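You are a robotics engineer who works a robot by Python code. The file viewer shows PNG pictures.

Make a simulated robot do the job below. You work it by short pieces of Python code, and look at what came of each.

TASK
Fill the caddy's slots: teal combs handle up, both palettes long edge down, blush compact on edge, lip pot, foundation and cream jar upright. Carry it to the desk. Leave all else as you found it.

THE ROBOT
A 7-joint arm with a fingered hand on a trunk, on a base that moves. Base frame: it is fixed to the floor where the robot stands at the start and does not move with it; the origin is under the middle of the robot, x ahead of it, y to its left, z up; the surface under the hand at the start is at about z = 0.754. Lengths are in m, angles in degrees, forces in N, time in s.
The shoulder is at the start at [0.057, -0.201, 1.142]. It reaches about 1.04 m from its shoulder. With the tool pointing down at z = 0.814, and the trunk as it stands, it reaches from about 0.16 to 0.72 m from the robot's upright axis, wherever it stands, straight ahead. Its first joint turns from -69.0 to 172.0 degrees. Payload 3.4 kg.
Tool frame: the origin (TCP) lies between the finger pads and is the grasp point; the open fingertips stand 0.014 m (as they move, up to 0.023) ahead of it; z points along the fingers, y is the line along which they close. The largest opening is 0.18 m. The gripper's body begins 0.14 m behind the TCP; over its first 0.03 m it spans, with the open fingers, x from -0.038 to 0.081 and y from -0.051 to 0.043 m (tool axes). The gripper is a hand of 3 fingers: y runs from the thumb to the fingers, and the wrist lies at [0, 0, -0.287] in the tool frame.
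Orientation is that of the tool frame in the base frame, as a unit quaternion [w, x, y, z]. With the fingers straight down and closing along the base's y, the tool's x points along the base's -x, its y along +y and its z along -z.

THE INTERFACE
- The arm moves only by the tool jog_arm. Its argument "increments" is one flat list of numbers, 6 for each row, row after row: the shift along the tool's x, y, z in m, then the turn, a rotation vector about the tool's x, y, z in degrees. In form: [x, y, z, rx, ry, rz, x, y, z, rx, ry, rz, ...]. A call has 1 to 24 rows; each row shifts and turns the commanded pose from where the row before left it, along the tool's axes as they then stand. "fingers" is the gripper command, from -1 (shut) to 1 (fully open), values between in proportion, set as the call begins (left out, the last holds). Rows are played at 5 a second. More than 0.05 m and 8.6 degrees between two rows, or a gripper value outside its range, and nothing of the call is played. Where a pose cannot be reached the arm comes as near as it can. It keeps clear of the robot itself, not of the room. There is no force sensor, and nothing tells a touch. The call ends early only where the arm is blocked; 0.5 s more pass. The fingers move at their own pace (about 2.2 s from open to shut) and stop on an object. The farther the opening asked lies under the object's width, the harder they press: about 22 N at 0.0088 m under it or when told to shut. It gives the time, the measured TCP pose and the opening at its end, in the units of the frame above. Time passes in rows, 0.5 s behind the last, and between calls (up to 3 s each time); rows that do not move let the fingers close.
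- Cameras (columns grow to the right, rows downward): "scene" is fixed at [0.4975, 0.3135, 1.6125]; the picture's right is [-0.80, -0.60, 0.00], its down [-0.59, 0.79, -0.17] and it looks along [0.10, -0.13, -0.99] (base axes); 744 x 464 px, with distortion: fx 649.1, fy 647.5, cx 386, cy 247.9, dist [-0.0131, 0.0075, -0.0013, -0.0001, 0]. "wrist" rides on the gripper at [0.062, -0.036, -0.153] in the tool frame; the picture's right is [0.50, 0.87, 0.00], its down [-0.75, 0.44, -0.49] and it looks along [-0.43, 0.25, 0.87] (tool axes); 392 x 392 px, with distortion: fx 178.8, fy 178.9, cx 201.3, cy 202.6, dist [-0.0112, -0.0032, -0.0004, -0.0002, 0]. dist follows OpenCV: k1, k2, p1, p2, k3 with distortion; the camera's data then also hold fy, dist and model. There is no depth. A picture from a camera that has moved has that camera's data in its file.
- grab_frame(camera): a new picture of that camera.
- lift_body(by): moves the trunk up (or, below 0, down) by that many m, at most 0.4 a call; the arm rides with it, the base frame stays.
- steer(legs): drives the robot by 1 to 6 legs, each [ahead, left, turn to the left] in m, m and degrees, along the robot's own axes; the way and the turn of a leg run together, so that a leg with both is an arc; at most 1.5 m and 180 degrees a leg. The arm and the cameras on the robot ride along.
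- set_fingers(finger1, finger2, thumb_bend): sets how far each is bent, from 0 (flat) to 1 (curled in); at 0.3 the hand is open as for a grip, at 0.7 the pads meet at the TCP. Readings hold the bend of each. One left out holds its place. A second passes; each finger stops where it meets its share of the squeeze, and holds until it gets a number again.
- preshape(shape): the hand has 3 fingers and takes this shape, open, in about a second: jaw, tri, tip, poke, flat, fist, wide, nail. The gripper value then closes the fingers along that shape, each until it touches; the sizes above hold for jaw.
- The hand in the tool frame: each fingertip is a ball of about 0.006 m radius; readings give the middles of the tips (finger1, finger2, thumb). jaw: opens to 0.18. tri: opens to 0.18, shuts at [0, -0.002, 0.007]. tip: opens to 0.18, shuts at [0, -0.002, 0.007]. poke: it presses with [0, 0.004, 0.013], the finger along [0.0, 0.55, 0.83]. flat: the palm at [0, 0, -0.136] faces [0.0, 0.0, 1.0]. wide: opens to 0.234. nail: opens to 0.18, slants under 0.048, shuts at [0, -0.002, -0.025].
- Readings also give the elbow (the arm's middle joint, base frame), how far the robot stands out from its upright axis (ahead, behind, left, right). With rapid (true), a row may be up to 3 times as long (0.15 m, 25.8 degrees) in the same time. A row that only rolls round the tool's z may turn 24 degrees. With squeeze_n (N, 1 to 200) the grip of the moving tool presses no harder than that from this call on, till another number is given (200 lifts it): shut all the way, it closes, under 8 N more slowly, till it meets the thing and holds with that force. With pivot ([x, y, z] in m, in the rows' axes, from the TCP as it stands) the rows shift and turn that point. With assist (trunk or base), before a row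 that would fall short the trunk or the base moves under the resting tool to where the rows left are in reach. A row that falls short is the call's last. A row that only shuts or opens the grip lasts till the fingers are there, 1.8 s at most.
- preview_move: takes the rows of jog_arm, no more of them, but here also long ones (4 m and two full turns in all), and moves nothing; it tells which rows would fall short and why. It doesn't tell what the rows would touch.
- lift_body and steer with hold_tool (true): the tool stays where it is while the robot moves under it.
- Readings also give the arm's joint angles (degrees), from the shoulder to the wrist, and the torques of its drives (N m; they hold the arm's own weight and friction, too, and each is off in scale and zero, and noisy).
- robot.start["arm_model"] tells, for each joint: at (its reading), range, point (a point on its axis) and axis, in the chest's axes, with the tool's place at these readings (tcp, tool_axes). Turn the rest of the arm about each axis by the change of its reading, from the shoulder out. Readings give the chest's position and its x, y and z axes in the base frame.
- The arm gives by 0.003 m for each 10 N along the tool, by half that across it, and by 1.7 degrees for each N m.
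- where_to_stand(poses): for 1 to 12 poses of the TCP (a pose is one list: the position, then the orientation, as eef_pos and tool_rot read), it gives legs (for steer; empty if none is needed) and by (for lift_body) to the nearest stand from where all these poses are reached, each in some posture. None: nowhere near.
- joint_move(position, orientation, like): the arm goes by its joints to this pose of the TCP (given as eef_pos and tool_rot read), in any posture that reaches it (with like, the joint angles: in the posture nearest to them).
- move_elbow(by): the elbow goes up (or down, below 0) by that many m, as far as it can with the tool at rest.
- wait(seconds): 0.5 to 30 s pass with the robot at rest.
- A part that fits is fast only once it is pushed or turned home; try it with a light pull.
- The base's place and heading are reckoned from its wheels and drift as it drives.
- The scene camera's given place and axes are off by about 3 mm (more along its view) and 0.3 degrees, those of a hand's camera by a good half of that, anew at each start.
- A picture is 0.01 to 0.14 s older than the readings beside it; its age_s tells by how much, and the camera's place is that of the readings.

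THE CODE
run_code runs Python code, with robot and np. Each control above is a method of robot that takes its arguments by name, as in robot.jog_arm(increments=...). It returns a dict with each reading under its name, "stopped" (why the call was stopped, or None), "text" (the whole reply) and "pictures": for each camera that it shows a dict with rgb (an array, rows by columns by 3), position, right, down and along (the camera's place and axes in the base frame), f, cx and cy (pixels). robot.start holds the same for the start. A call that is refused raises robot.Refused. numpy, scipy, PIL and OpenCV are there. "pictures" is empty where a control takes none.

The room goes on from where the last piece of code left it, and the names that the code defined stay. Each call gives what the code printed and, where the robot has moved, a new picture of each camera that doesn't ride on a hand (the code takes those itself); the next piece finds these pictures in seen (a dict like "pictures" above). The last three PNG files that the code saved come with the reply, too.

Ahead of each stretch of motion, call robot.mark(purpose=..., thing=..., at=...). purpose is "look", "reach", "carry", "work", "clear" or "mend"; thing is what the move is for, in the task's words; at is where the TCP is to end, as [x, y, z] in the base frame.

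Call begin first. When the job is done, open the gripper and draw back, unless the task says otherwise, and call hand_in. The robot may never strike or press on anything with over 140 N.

Request:
begin()

```text
The code runs in /workdir/runs/start0.
t: 0.0
eef_pos: [0.4434, 0.0137, 0.973]
tool_rot: [0.0, 0.0, 1.0, 0.0]
gripper_width: 0.1798
shape: jaw
bend: [0.3, 0.3, 0.3]
fingertips: [[0.0833, 0.0479, 0.0069], [-0.0833, 0.0485, 0.007], [-0.0003, -0.0956, 0.0068]]
joint angles: [89.1, 21.8, -61.4, 126.0, 99.2, -115.1, 14.3]
joint torques: [23.73, -1.11, 10.82, -1.6, -0.63, 0.15, 0.0]
elbow: [0.4237, -0.3187, 1.1036]
trunk travel left (down, up): [-0.25, 0.292]
robot x, y, heading: [-0.0023, -0.0006, 0.2]
stands out: [0.536, 0.255, 0.235, 0.397]
chest position: [0.0418, -0.0032, 1.1434]
chest axes: [[0.9919, 0.0003, -0.1272], [0.0, 1.0, 0.0027], [0.1272, -0.0027, 0.9919]]
at 0 s; pictures: scene
```

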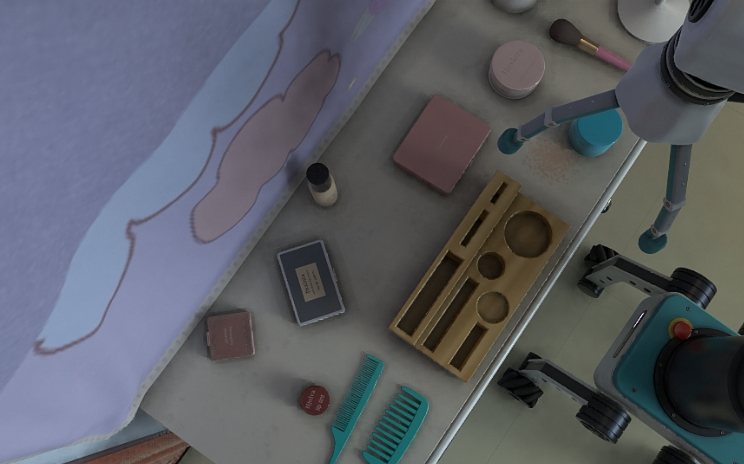

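```python
import json
from PIL import Image
print({k:v for k,v in robot.start.items() if k!='pictures'})
print(robot.start['pictures'].keys())
s=robot.grab_frame(camera='scene')
print(s.keys())
print(s['text'])
p=s['pictures']['scene']
print({k:v for k,v in p.items() if k!='rgb'})
Image.fromarray(p['rgb']).resize((1860,1160),Image.LANCZOS).save('scene0.png')
w=robot.grab_frame(camera='wrist')
pw=w['pictures']['wrist']
print({k:v for k,v in pw.items() if k!='rgb'})
Image.fromarray(pw['rgb']).resize((1176,1176),Image.LANCZOS).save('wrist0.png')
```

```text
{'stopped': None, 'text': 't: 0.0\neef_pos: [0.4434, 0.0137, 0.973]\ntool_rot: [0.0, 0.0, 1.0, 0.0]\ngripper_width: 0.1798\nshape: jaw\nbend: [0.3, 0.3, 0.3]\nfingertips: [[0.0833, 0.0479, 0.0069], [-0.0833, 0.0485, 0.007], [-0.0003, -0.0956, 0.0068]]\njoint angles: [89.1, 21.8, -61.4, 126.0, 99.2, -115.1, 14.3]\njoint torques: [23.73, -1.11, 10.82, -1.6, -0.63, 0.15, 0.0]\nelbow: [0.4237, -0.3187, 1.1036]\ntrunk travel left (down, up): [-0.25, 0.292]\nrobot x, y, heading: [-0.0023, -0.0006, 0.2]\nstands out: [0.536, 0.255, 0.235, 0.397]\nchest position: [0.0418, -0.0032, 1.1434]\nchest axes: [[0.9919, 0.0003, -0.1272], [0.0, 1.0, 0.0027], [0.1272, -0.0027, 0.9919]]', 't': 0.0, 'eef_pos': [0.4434, 0.0137, 0.973], 'tool_rot': [0.0, 0.0, 1.0, 0.0], 'gripper_width': 0.1798, 'shape': 'jaw', 'bend': [0.3, 0.3, 0.3], 'fingertips': [[0.0833, 0.0479, 0.0069], [-0.0833, 0.0485, 0.007], [-0.0003, -0.0956, 0.0068]], 'joint angles': [89.1, 21.8, -61.4, 126.0, 99.2, -115.1, 14.3], 'joint torques': [23.73, -1.11, 10.82, -1.6, -0.63, 0.15, 0.0], 'elbow': [0.4237, -0.3187, 1.1036], 'trunk travel left (down, up)': [-0.25, 0.292], 'robot x, y, heading': [-0.0023, -0.0006, 0.2], 'stands out': [0.536, 0.255, 0.235, 0.397], 'chest position':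 [0.0418, -0.0032, 1.1434], 'chest axes': [[0.9919, 0.0003, -0.1272], [0.0, 1.0, 0.0027], [0.1272, -0.0027, 0.9919]], 'arm_model': {'at': [89.12, 21.83, -61.43, 125.95, 99.2, -115.11, 14.26], 'range': [[-66.0, 170.0], [-23.0, 147.0], [-147.0, 147.0], [2.0, 144.0], [-164.0, 164.0], [-115.0, 115.0], [-172.0, 172.0]], 'point': [[0.0157, -0.1229, 0.0005], [0.0157, -0.1979, 0.0007], [0.1228, -0.2408, -0.0004], [0.3835, -0.3149, 0.0122], [0.3825, -0.2092, 0.0649], [0.3797, 0.0196, 0.1669], [0.3868, 0.0193, 0.1124]], 'axis': [[-0.0003, -1.0, 0.0027], [-0.0116, -0.0027, -0.9999], [0.9281, -0.3722, -0.0098], [-0.1678, -0.4416, 0.8814], [-0.2758, 0.8794, 0.3881], [0.9611, 0.2463, 0.125], [0.13, -0.0043, -0.9915]], 'slides': [False, False, False, False, False, False, False], 'tcp': [0.417, 0.0183, -0.1178], 'tool_axes': [[-0.9915, 0.0001, -0.13], [0.0006, 1.0, -0.0042], [0.13, -0.0043, -0.9915]]}}
dict_keys(['scene', 'wrist'])
dict_keys(['stopped', 'text', 'taken', 'pictures'])
taken
{'position': array([0.4975, 0.3135, 1.6125]), 'right': array([-0.8027, -0.5964,  0.    ]), 'down': array([-0.5883,  0.7917, -0.165 ]), 'along': array([ 0.0984, -0.1324, -0.9863]), 'f': 649.1, 'cx': 386.0, 'cy': 247.9, 'fy': 647.5, 'dist': array([-0.0131,  0.0075, -0.0013, -0.0001,  0.    ]), 'model': 'radial', 'age_s': 0.112}
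{'position': array([ 0.3822, -0.0214,  1.1245]), 'right': array([-0.4993,  0.8665,  0.001 ]), 'down': array([0.754 , 0.4339, 0.4932]), 'along': array([ 0.4269,  0.2471, -0.8699]), 'f': 178.8, 'cx': 201.3, 'cy': 202.6, 'fy': 178.9, 'dist': array([-0.0112, -0.0032, -0.0004, -0.0002,  0.    ]), 'model': 'radial', 'age_s': 0.045}
at 0 s; pictures: scene0.png, wrist0.png
```

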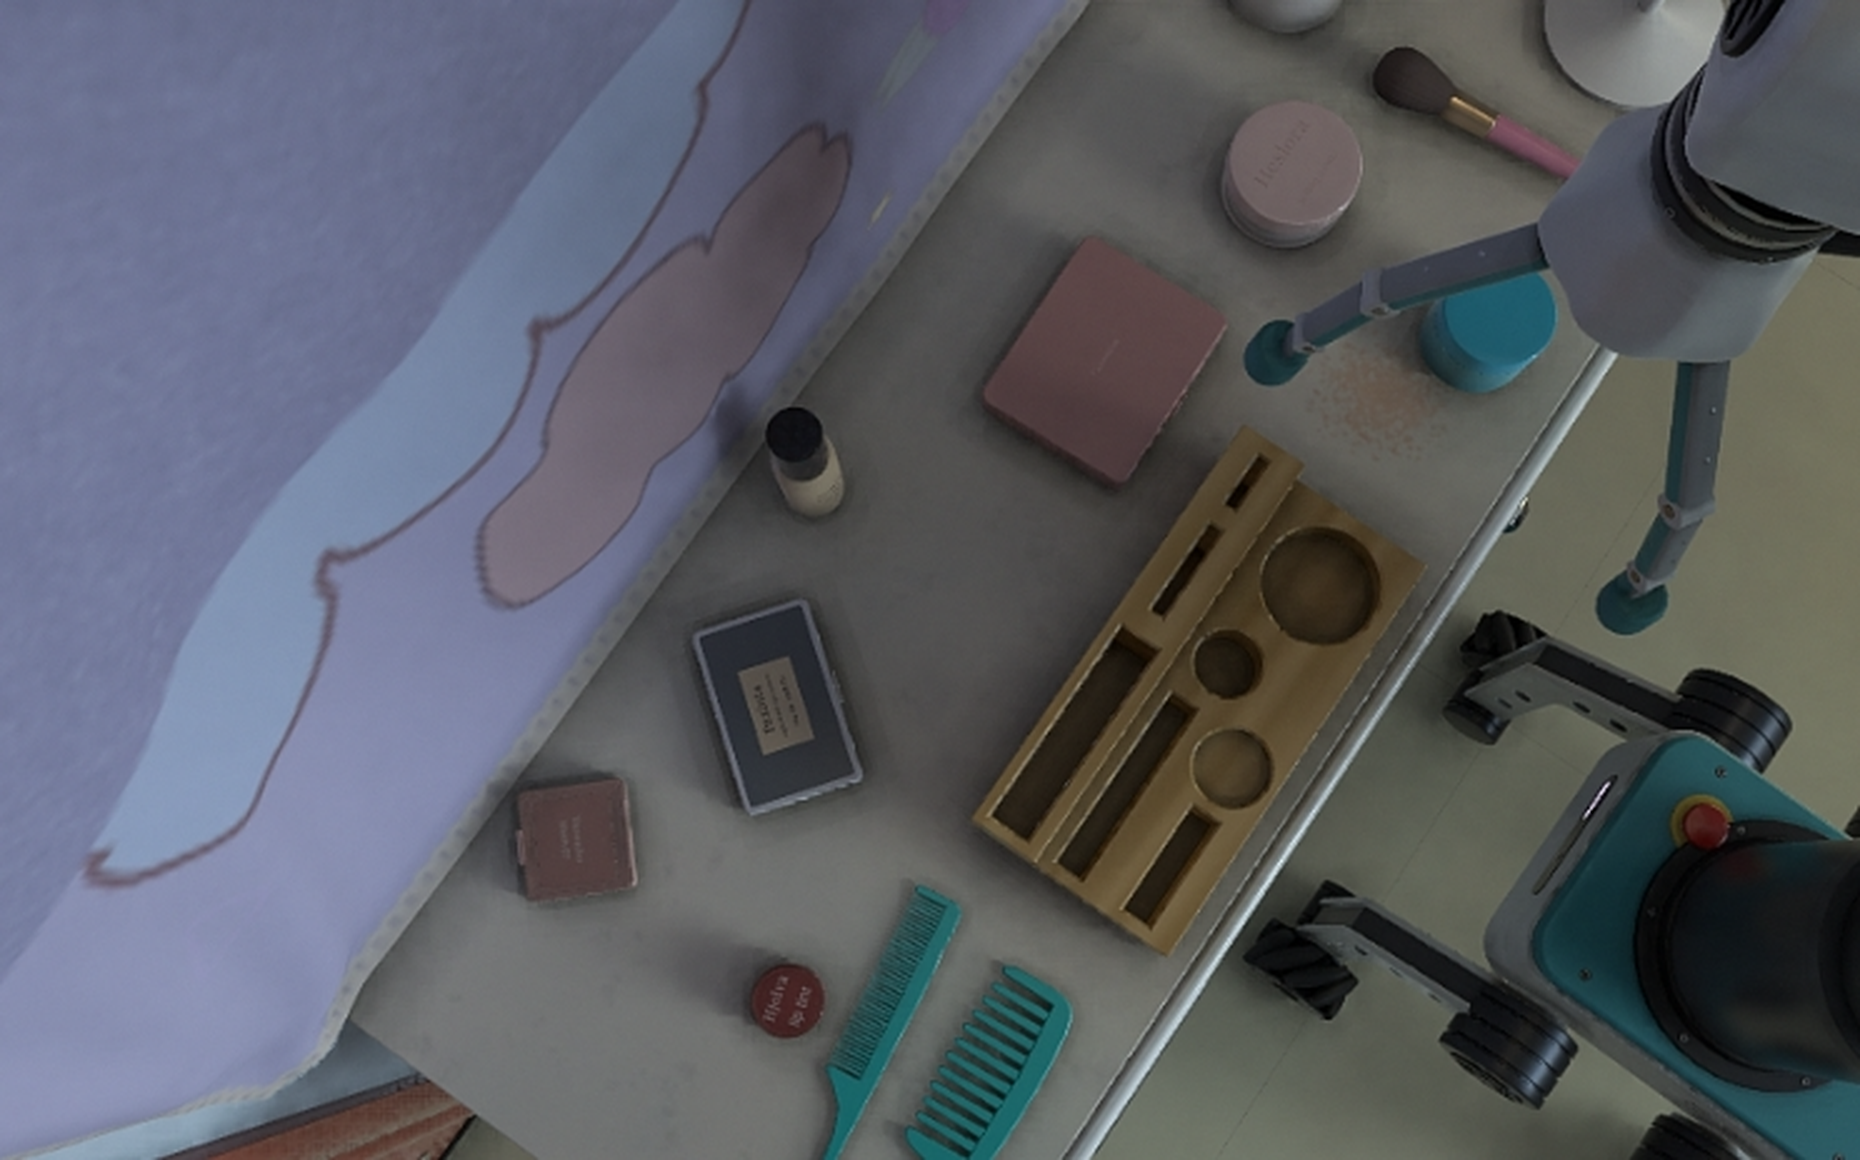

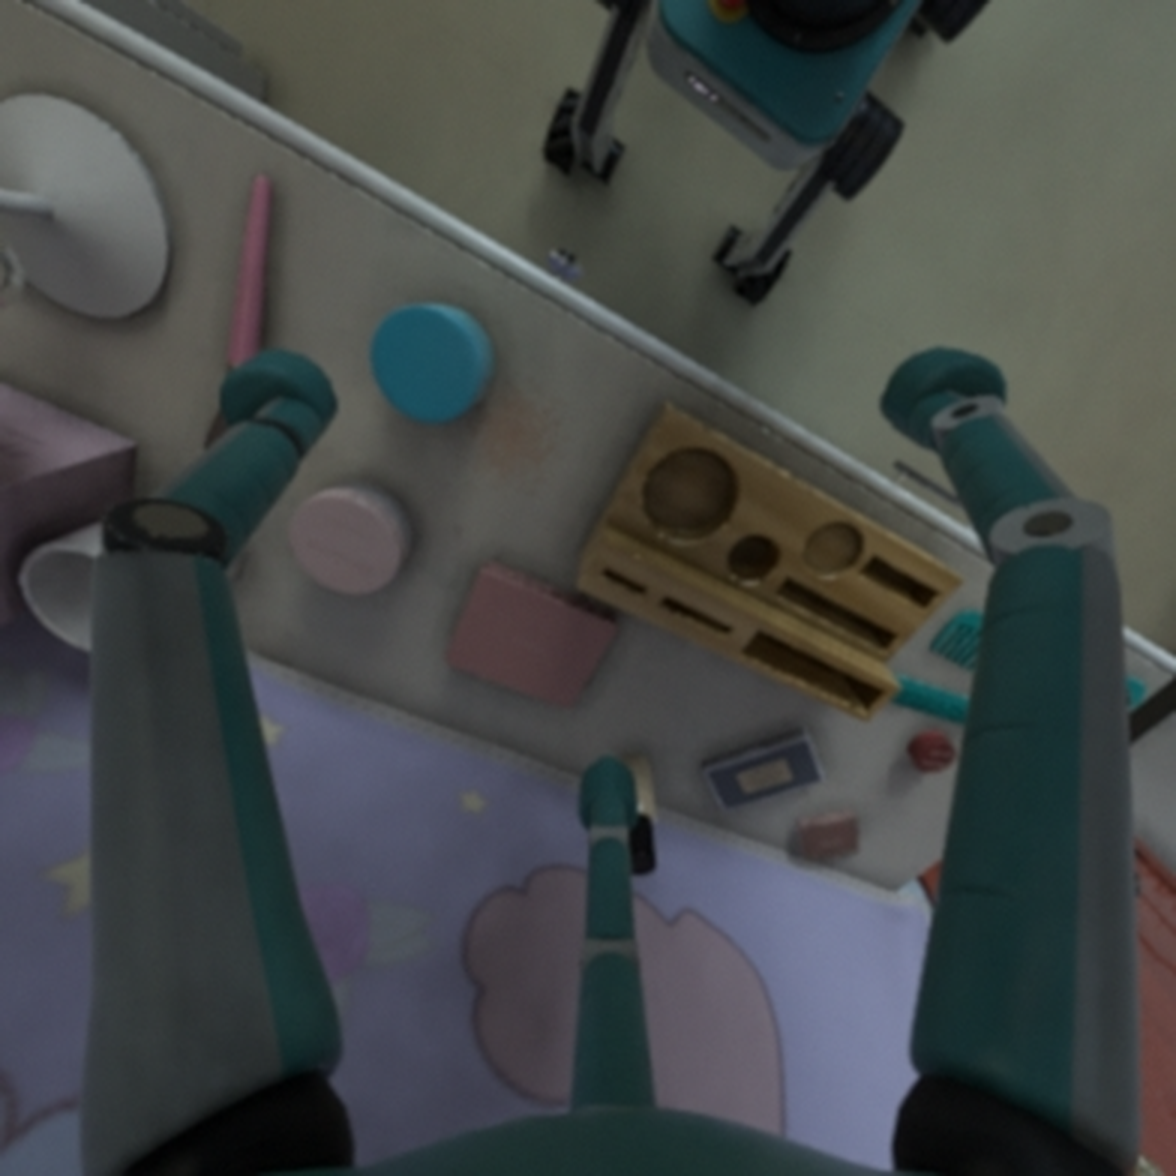

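```python
import cv2, pickle
from scipy.spatial.transform import Rotation as Rot
from PIL import Image, ImageDraw
np.set_printoptions(precision=4, suppress=True, linewidth=160)
def camR(c):
    R=np.array([c['right'],c['down'],c['along']],float)
    u,s,vt=np.linalg.svd(R); return u@vt
def camK(c): return np.array([[c['f'],0,c['cx']],[0,c.get('fy',c['f']),c['cy']],[0,0,1.]])
def proj(c,P):
    P=np.atleast_2d(np.array(P,float))
    Q=(P-np.array(c['position']))@camR(c).T
    x=Q[:,0]/Q[:,2]; y=Q[:,1]/Q[:,2]
    k1,k2,p1,p2,k3=c['dist']; r2=x*x+y*y
    rad=1+k1*r2+k2*r2**2+k3*r2**3
    xd=x*rad+2*p1*x*y+p2*(r2+2*x*x); yd=y*rad+p1*(r2+2*y*y)+2*p2*x*y
    return np.stack([c['f']*xd+c['cx'],c['fy']*yd+c['cy']],1)
def ray(c,uv):
    n=cv2.undistortPoints(np.array(uv,float).reshape(-1,1,2),camK(c),np.array(c['dist'],float)).reshape(-1,2)
    d=np.c_[n,np.ones(len(n))]@camR(c)
    return d/np.linalg.norm(d,axis=1,keepdims=True)
def back(c,uv,z):
    d=ray(c,uv); o=np.array(c['position'])
    return np.squeeze(o+d*((z-o[2])/d[:,2])[:,None])
def tri(obs):
    A=np.zeros((3,3));b=np.zeros(3)
    for c,uv in obs:
        d=ray(c,uv)[0];M=np.eye(3)-np.outer(d,d);A+=M;b+=M@np.array(c['position'])
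    P=np.linalg.solve(A,b)
    return P,[np.round(proj(c,P)[0]-np.array(uv),1) for c,uv in obs]
def crop(c,x0,y0,x1,y1,sc,name,gain=1.5,grid=10,pts=None,lines=None):
    im=c['rgb'] if isinstance(c,dict) else c
    W=int((x1-x0)*sc);H=int((y1-y0)*sc)
    M=np.array([[1/sc,0,x0],[0,1/sc,y0]],float)
    o=cv2.warpAffine(im,M,(W,H),flags=cv2.INTER_CUBIC|cv2.WARP_INVERSE_MAP)
    o=np.clip(o.astype(float)*gain,0,255).astype(np.uint8)
    I=Image.fromarray(o);d=ImageDraw.Draw(I)
    if grid:
        for u in range(int(np.ceil(x0/grid))*grid,int(x1),grid):
            d.line([((u-x0)*sc,0),((u-x0)*sc,8)],fill=(255,255,0)); d.text(((u-x0)*sc+2,8),str(u),fill=(255,255,0))
        for v in range(int(np.ceil(y0/grid))*grid,int(y1),grid):
            d.line([(0,(v-y0)*sc),(8,(v-y0)*sc)],fill=(255,255,0)); d.text((10,(v-y0)*sc-4),str(v),fill=(255,255,0))
    if lines is not None:
        for L in lines:
            q=(proj(c,L)-[x0,y0])*sc
            d.line([tuple(t) for t in q],fill=(255,40,40),width=1)
    if pts is not None:
        for q in (proj(c,pts)-[x0,y0])*sc:
            d.ellipse([q[0]-2,q[1]-2,q[0]+2,q[1]+2],outline=(0,255,0))
    if name: I.save(name)
    return I
def ortho(c,z,xr,yr,res,name,gain=1.5,grid=0.02,lines=None):
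    # up = +x, left = +y
    H=int((xr[1]-xr[0])/res);W=int((yr[1]-yr[0])/res)
    X=xr[1]-np.arange(H)*res;Y=yr[1]-np.arange(W)*res
    XX,YY=np.meshgrid(X,Y,indexing='ij')
    P=np.stack([XX.ravel(),YY.ravel(),np.full(XX.size,z)],1)
    uv=proj(c,P).astype(np.float32)
    o=cv2.remap(c['rgb'],uv[:,0].reshape(H,W),uv[:,1].reshape(H,W),cv2.INTER_CUBIC)
    o=np.clip(o.astype(float)*gain,0,255).astype(np.uint8)
    I=Image.fromarray(o);d=ImageDraw.Draw(I,'RGBA')
    if grid:
        for x in np.arange(np.ceil(xr[0]/grid)*grid,xr[1],grid):
            r=(xr[1]-x)/res;d.line([(0,r),(W,r)],fill=(255,255,0,45));d.text((2,r),'%.2f'%x,fill=(255,255,0))
        for y in np.arange(np.ceil(yr[0]/grid)*grid,yr[1],grid):
            r=(yr[1]-y)/res;d.line([(r,0),(r,H)],fill=(255,255,0,45));d.text((r+2,2),'%.2f'%y,fill=(255,255,0))
    if lines is not None:
        for L in lines:
            d.line([((yr[1]-q[1])/res,(xr[1]-q[0])/res) for q in L],fill=(255,40,40,255))
    if name: I.save(name)
    return I
def grab(cam,n=1):
    ps=[robot.grab_frame(camera=cam)['pictures'][cam] for i in range(n)]
    c=dict(ps[-1]); c['rgb']=np.round(np.mean([q['rgb'].astype(float) for q in ps],0)).astype(np.uint8)
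    return c
S0=grab('scene',4);W0=grab('wrist',4)
ortho(S0,0.754,(0.25,0.8),(-0.2,0.65),0.0005,'o0.png',grid=0.05)
crop(S0,380,160,590,390,6,'c0.png',gain=1.8)
crop(W0,180,120,340,250,8,'c1.png',gain=1.8)
```

```text
at 0 s; pictures: o0.png, c0.png, c1.png
```

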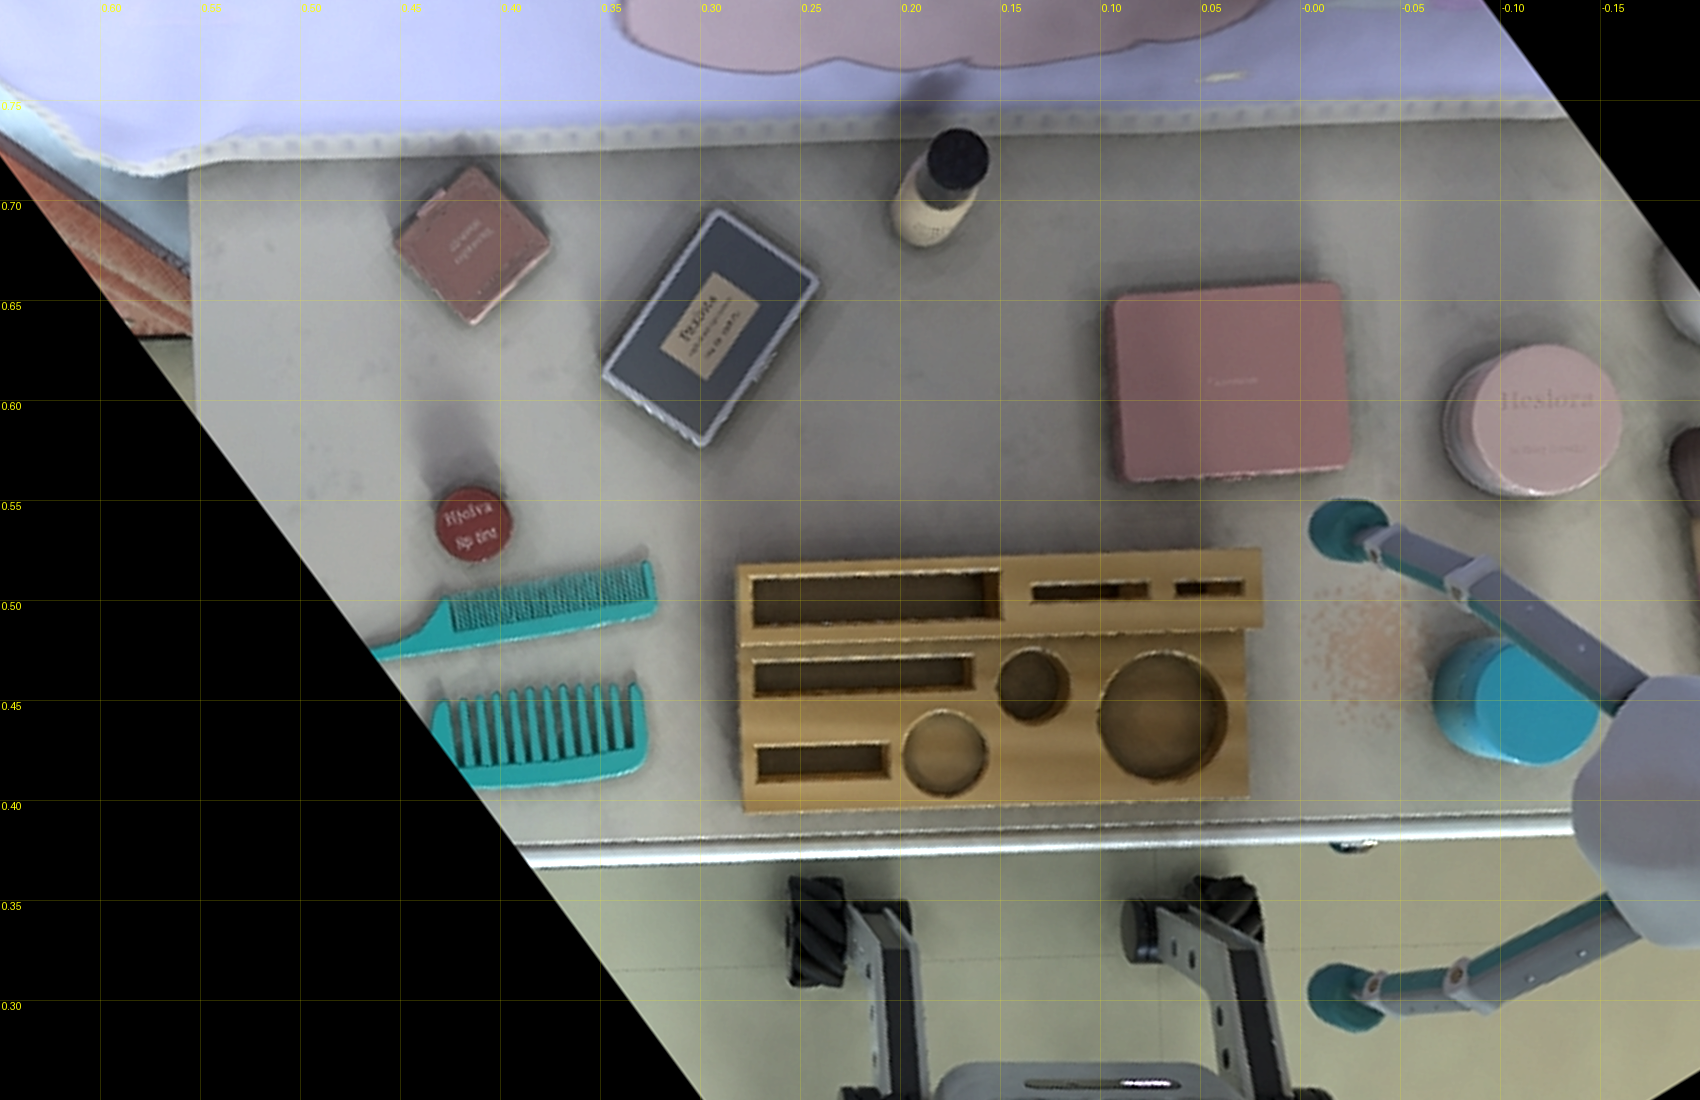

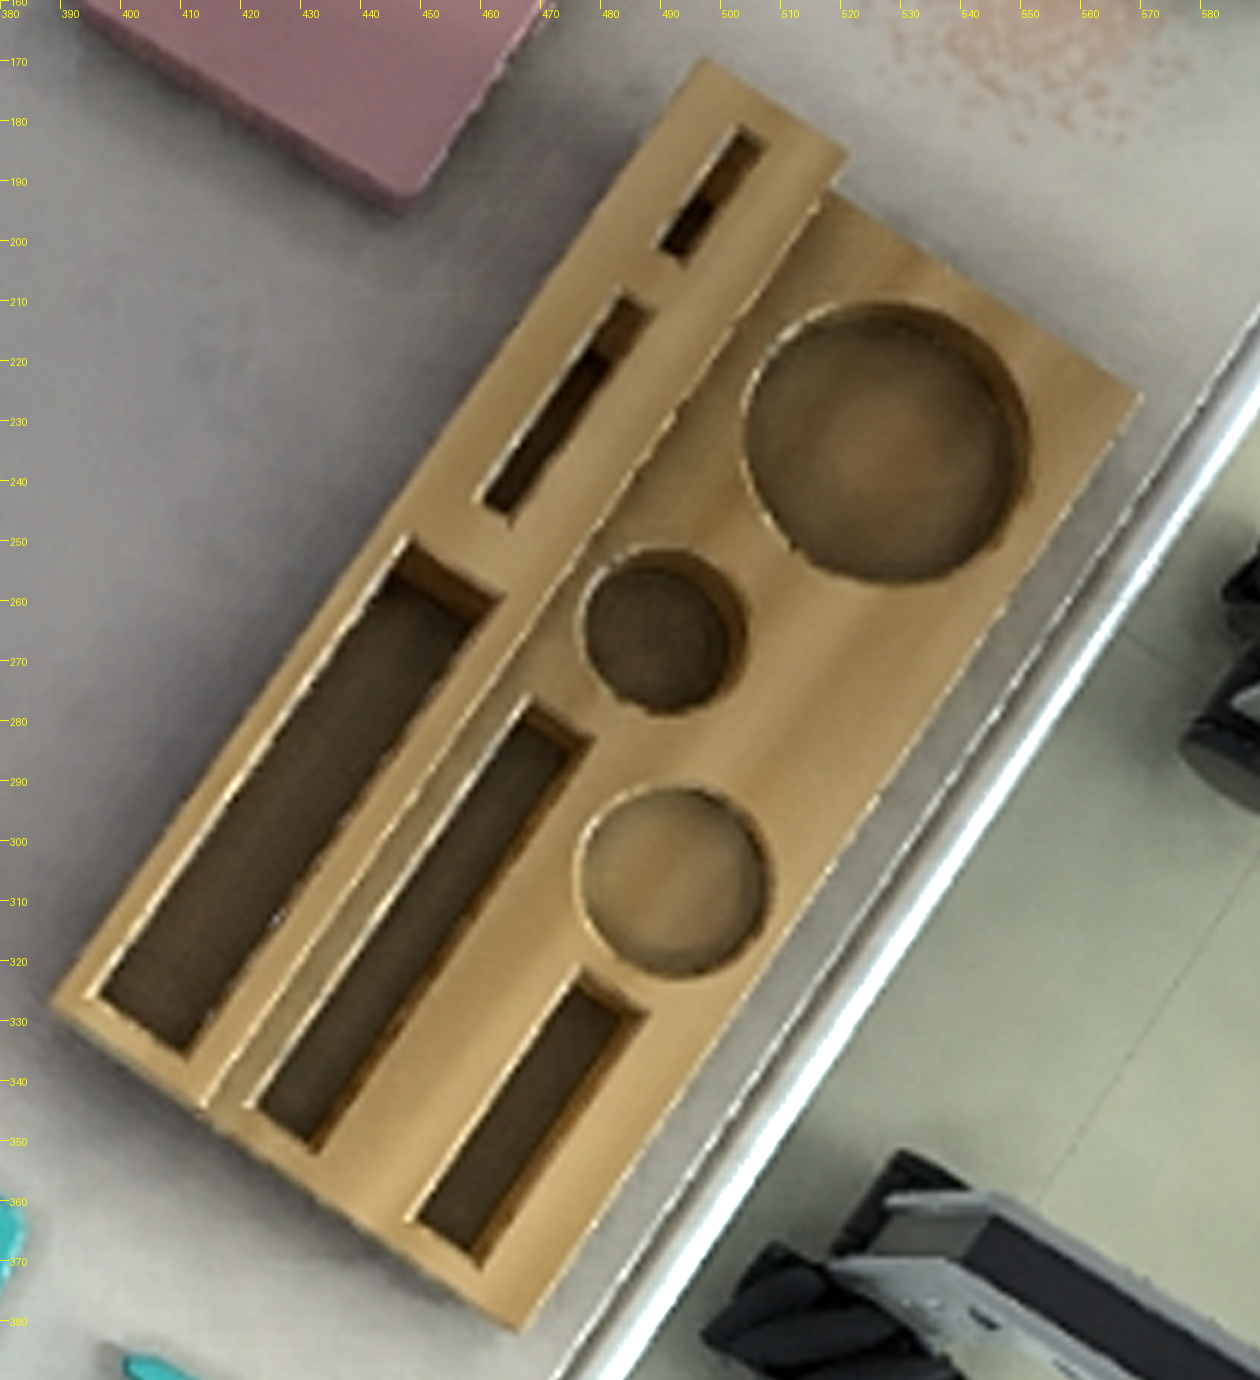

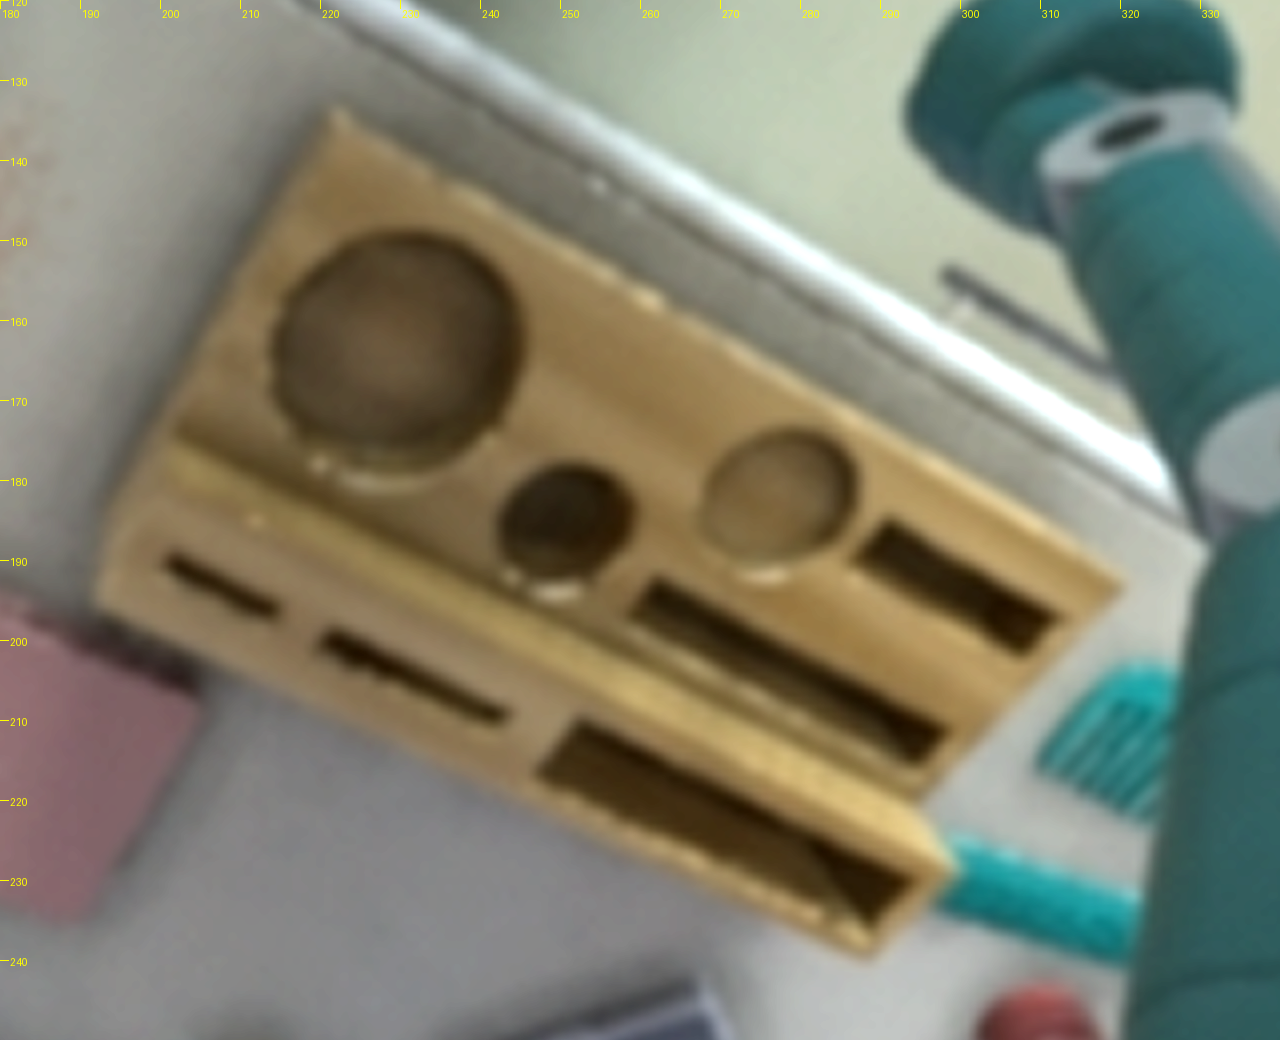

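```python
for n,a,b in [('lowNR',(570.7,226.2),(221.7,133.2)),('lowNL',(466.7,382.3),(321,193.2)),('hiNL',(414,344.5),(299.7,228.2)),('hiFL',(388.2,326.7),(289.2,240.2)),('hiFR',(497.3,169.3),(191.5,195.2)),
  ('bigslotNR',(464.3,259.5),(252.5,209.5)),('blushNR',(488.3,328.7),(291,184.5)),('blushNL',(460,371.7),(312.7,197)),('midNR',(479.2,283),(261.5,192)),('midNL',(432.5,352.3),(298.7,211.5)),('powder',(551,162),(170.5,146))]:
    print(n,*tri([(S0,a),(W0,b)]))
crop(S0,190,220,440,464,5.5,'c0.png',gain=1.8)
crop(S0,380,0,660,200,5.5,'c1.png',gain=1.8)
crop(W0,80,80,392,300,5,'c2.png',gain=1.8)
```

```text
lowNR [0.4055 0.0358 0.7854] [array([-0.6, -0.8]), array([ 0.6, -0.5])]
lowNL [0.3995 0.2794 0.7917] [array([-0.9, -1. ]), array([ 0.7, -0.5])]
hiNL [0.4801 0.2816 0.8182] [array([-0.8, -1.1]), array([ 0.7, -0.4])]
hiFL [0.5168 0.2834 0.8202] [array([-0.2, -0.3]), array([ 0.2, -0.1])]
hiFR [0.525  0.0414 0.821 ] [array([-0.3, -1.2]), array([ 0.8, -0.4])]
bigslotNR [0.4917 0.161  0.8227] [array([-0.6, -1.1]), array([ 0.7, -0.4])]
blushNR [0.4163 0.2093 0.7933] [array([-0.9, -1. ]), array([ 0.7, -0.5])]
blushNL [0.4142 0.2734 0.7892] [array([-1.3, -1.5]), array([ 1.1, -0.7])]
midNR [0.4592 0.1686 0.7931] [array([-0.9, -1.3]), array([ 0.8, -0.6])]
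midNL [0.4559 0.2743 0.7892] [array([-1.2, -1.6]), array([ 1. , -0.6])]
powder [ 0.476 -0.033  0.761] [array([-0.7, -2.9]), array([ 1.9, -0.8])]
at 0 s; pictures: c0.png, c1.png, c2.png
```

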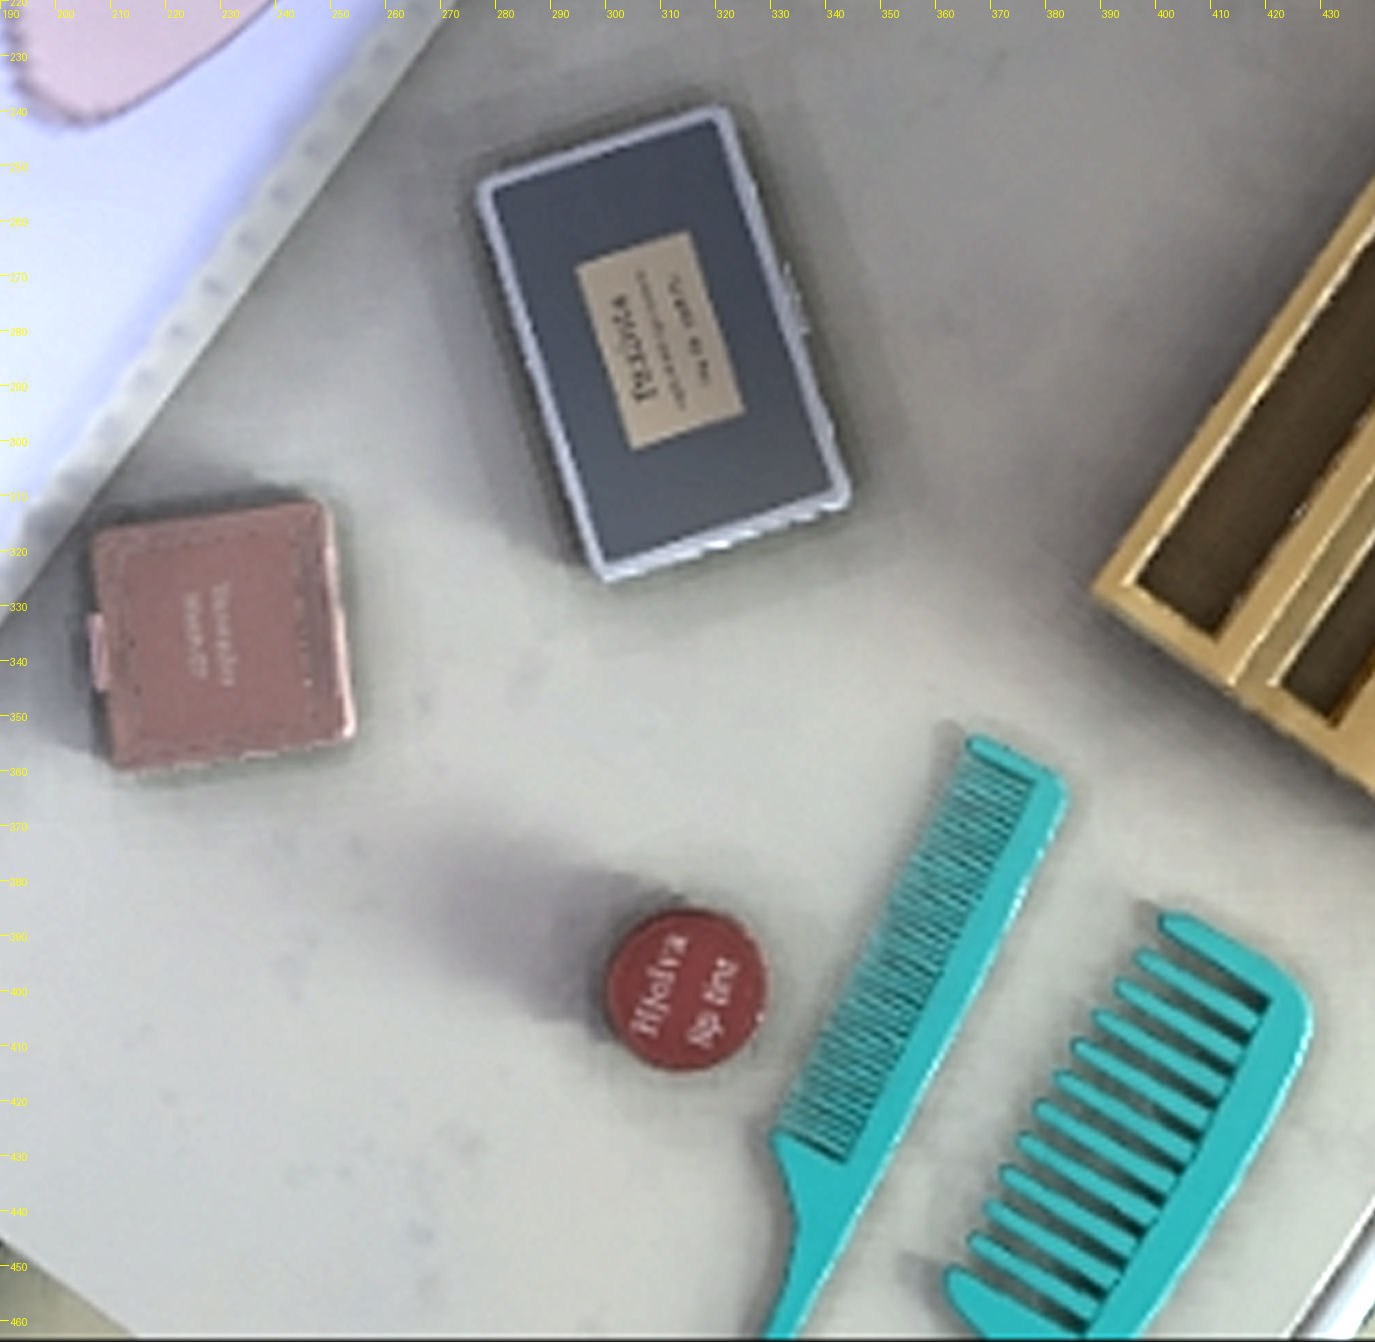

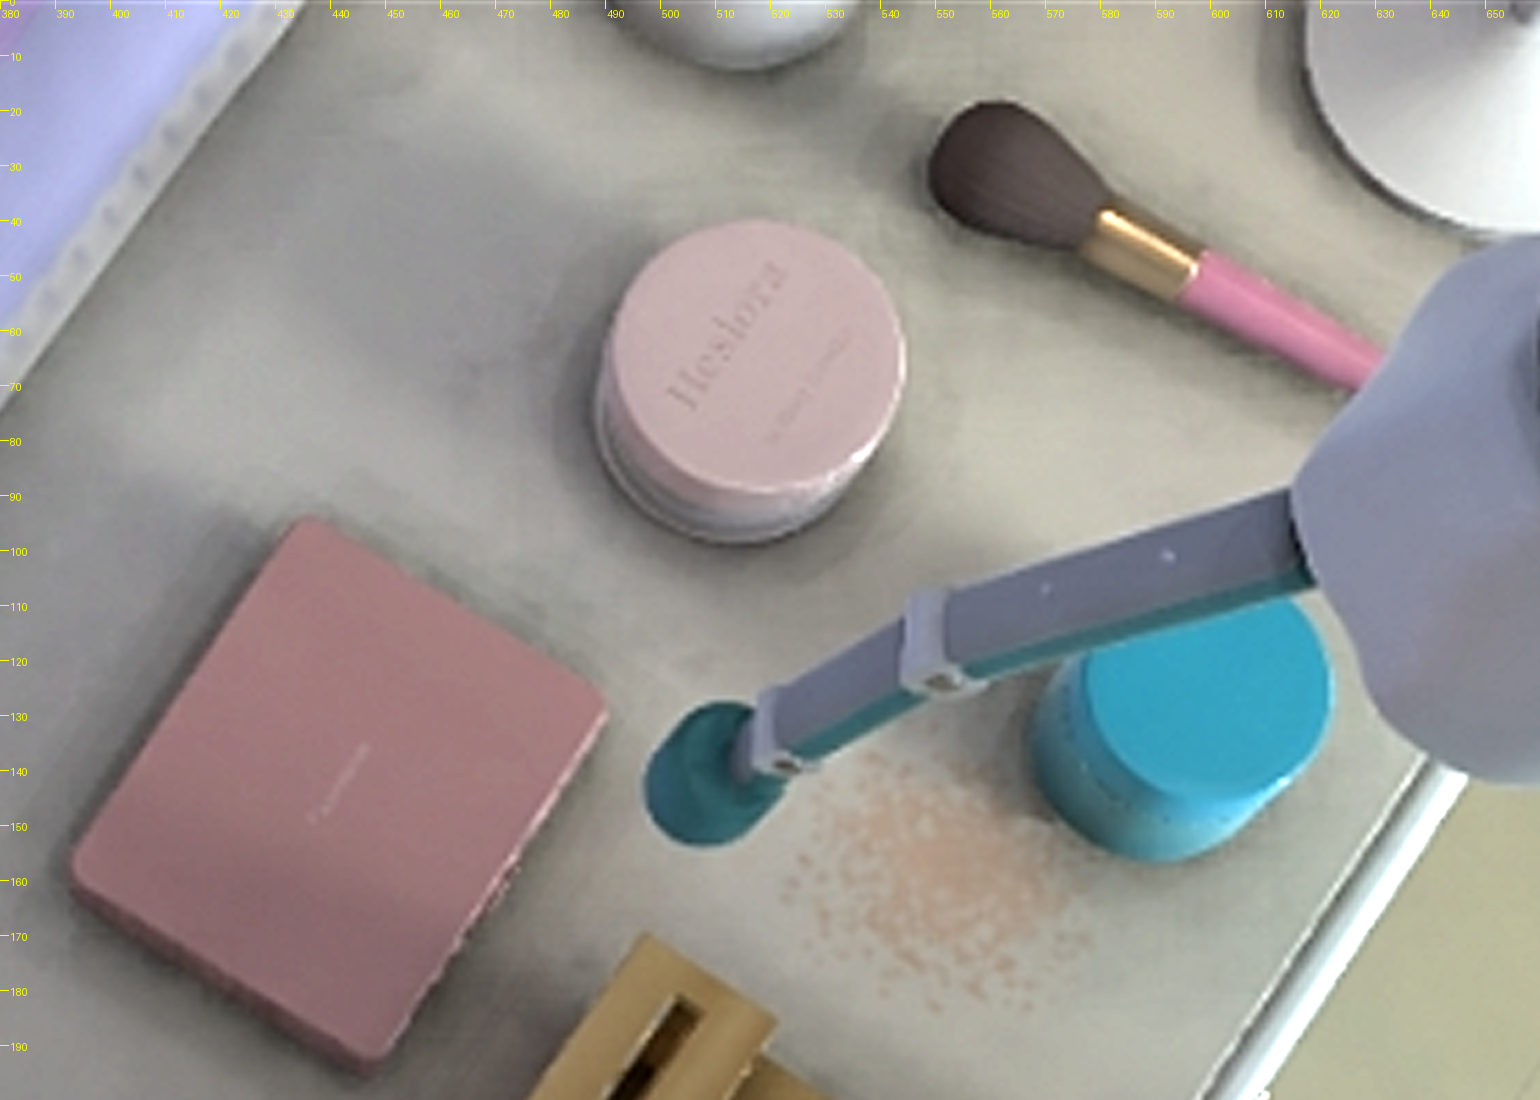

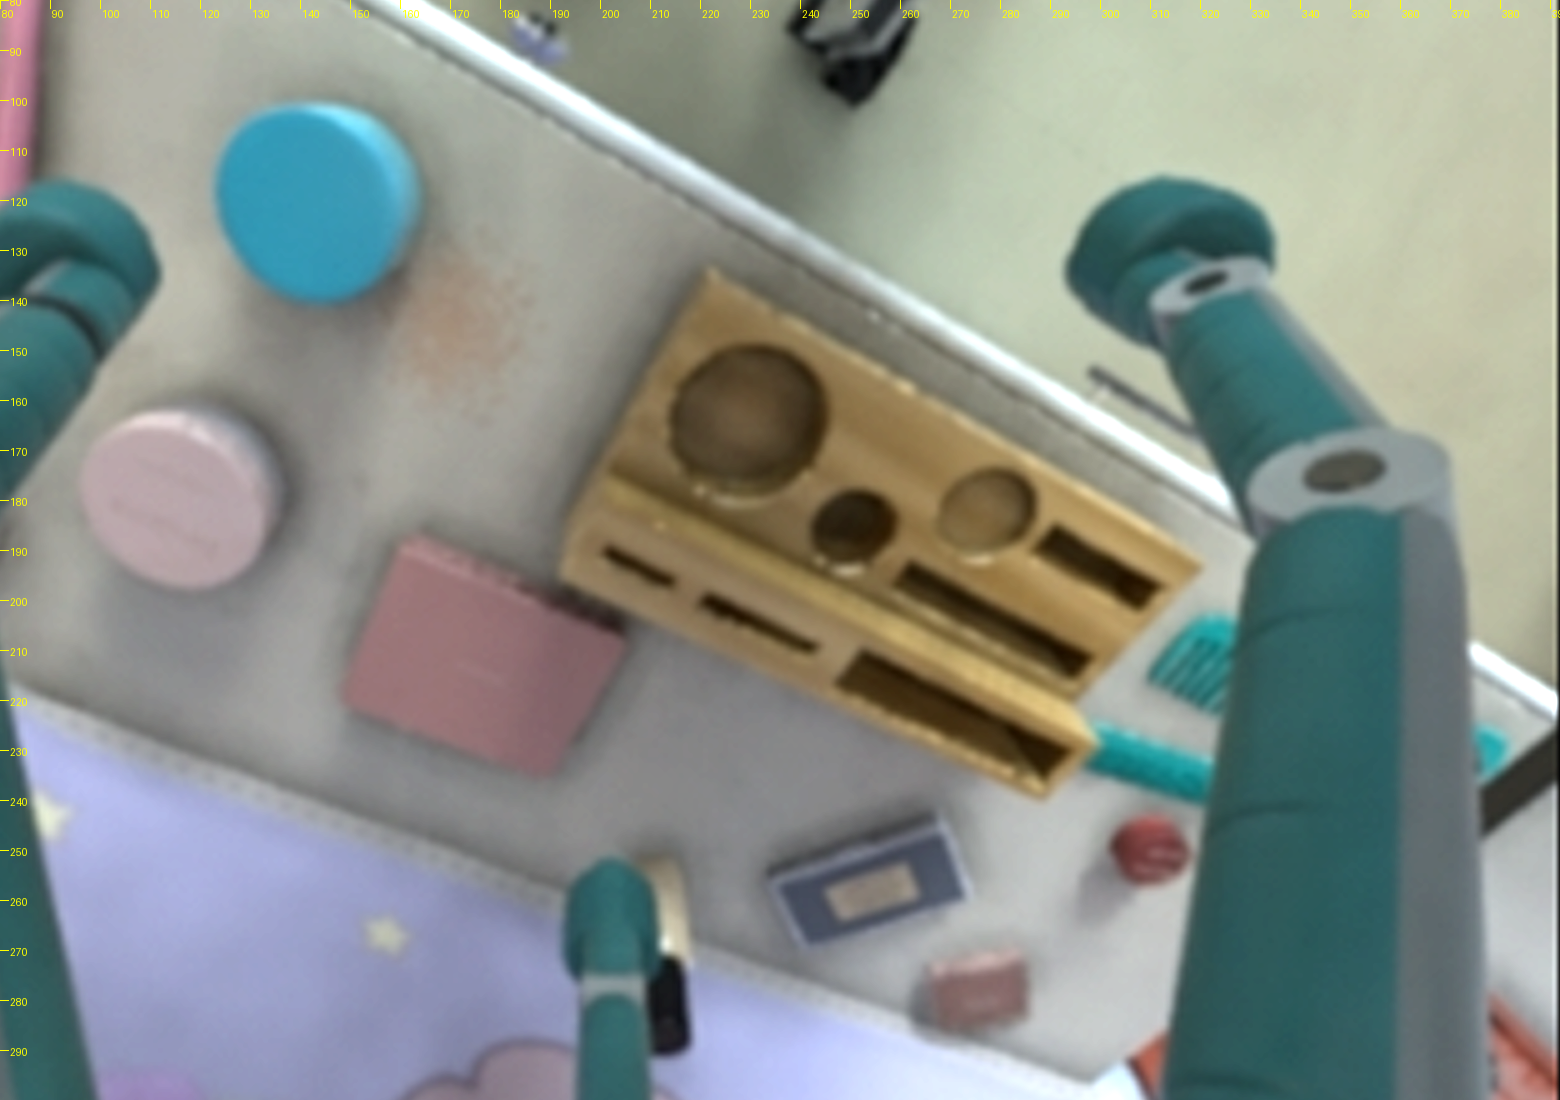

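```python
def q2R(q): return Rot.from_quat([q[1],q[2],q[3],q[0]]).as_matrix()
def R2q(R):
    q=Rot.from_matrix(R).as_quat(); return [q[3],q[0],q[1],q[2]]
st=robot.start
P=np.array(st['eef_pos']);R=q2R(st['tool_rot'])
tips=np.array(st['fingertips'])@R.T+P
print(tips)
a=crop(S0,485,95,575,170,9,None,gain=2.2,pts=tips)
b=crop(S0,625,180,700,265,8,None,gain=2.2,pts=tips)
I=Image.new('RGB',(a.width+b.width,max(a.height,b.height)));I.paste(a,(0,0));I.paste(b,(a.width,0));I.save('c0.png')
a=crop(W0,40,105,125,190,7,None,gain=2.5,pts=tips)
b=crop(W0,285,105,370,190,7,None,gain=2.5,pts=tips)
c=crop(W0,175,240,235,325,7,None,gain=2.5,pts=tips)
I=Image.new('RGB',(a.width+b.width+c.width,a.height));I.paste(a,(0,0));I.paste(b,(a.width,0));I.paste(c,(a.width+b.width,0));I.save('c1.png')
crop(S0,480,0,744,280,5,'c2.png',gain=2,pts=np.vstack([tips,P,P+R@[0,0,-0.136],P+R@[0,0,-0.187],P+R@[0.062,-0.036,-0.153]]))
print([m for m in dir(robot) if not m.startswith('_')])
```

```text
[[ 0.3601  0.0616  0.9661]
 [ 0.5267  0.0622  0.966 ]
 [ 0.4437 -0.0819  0.9662]]
['Refused', 'start']
at 0 s; pictures: c0.png, c1.png, c2.png
```

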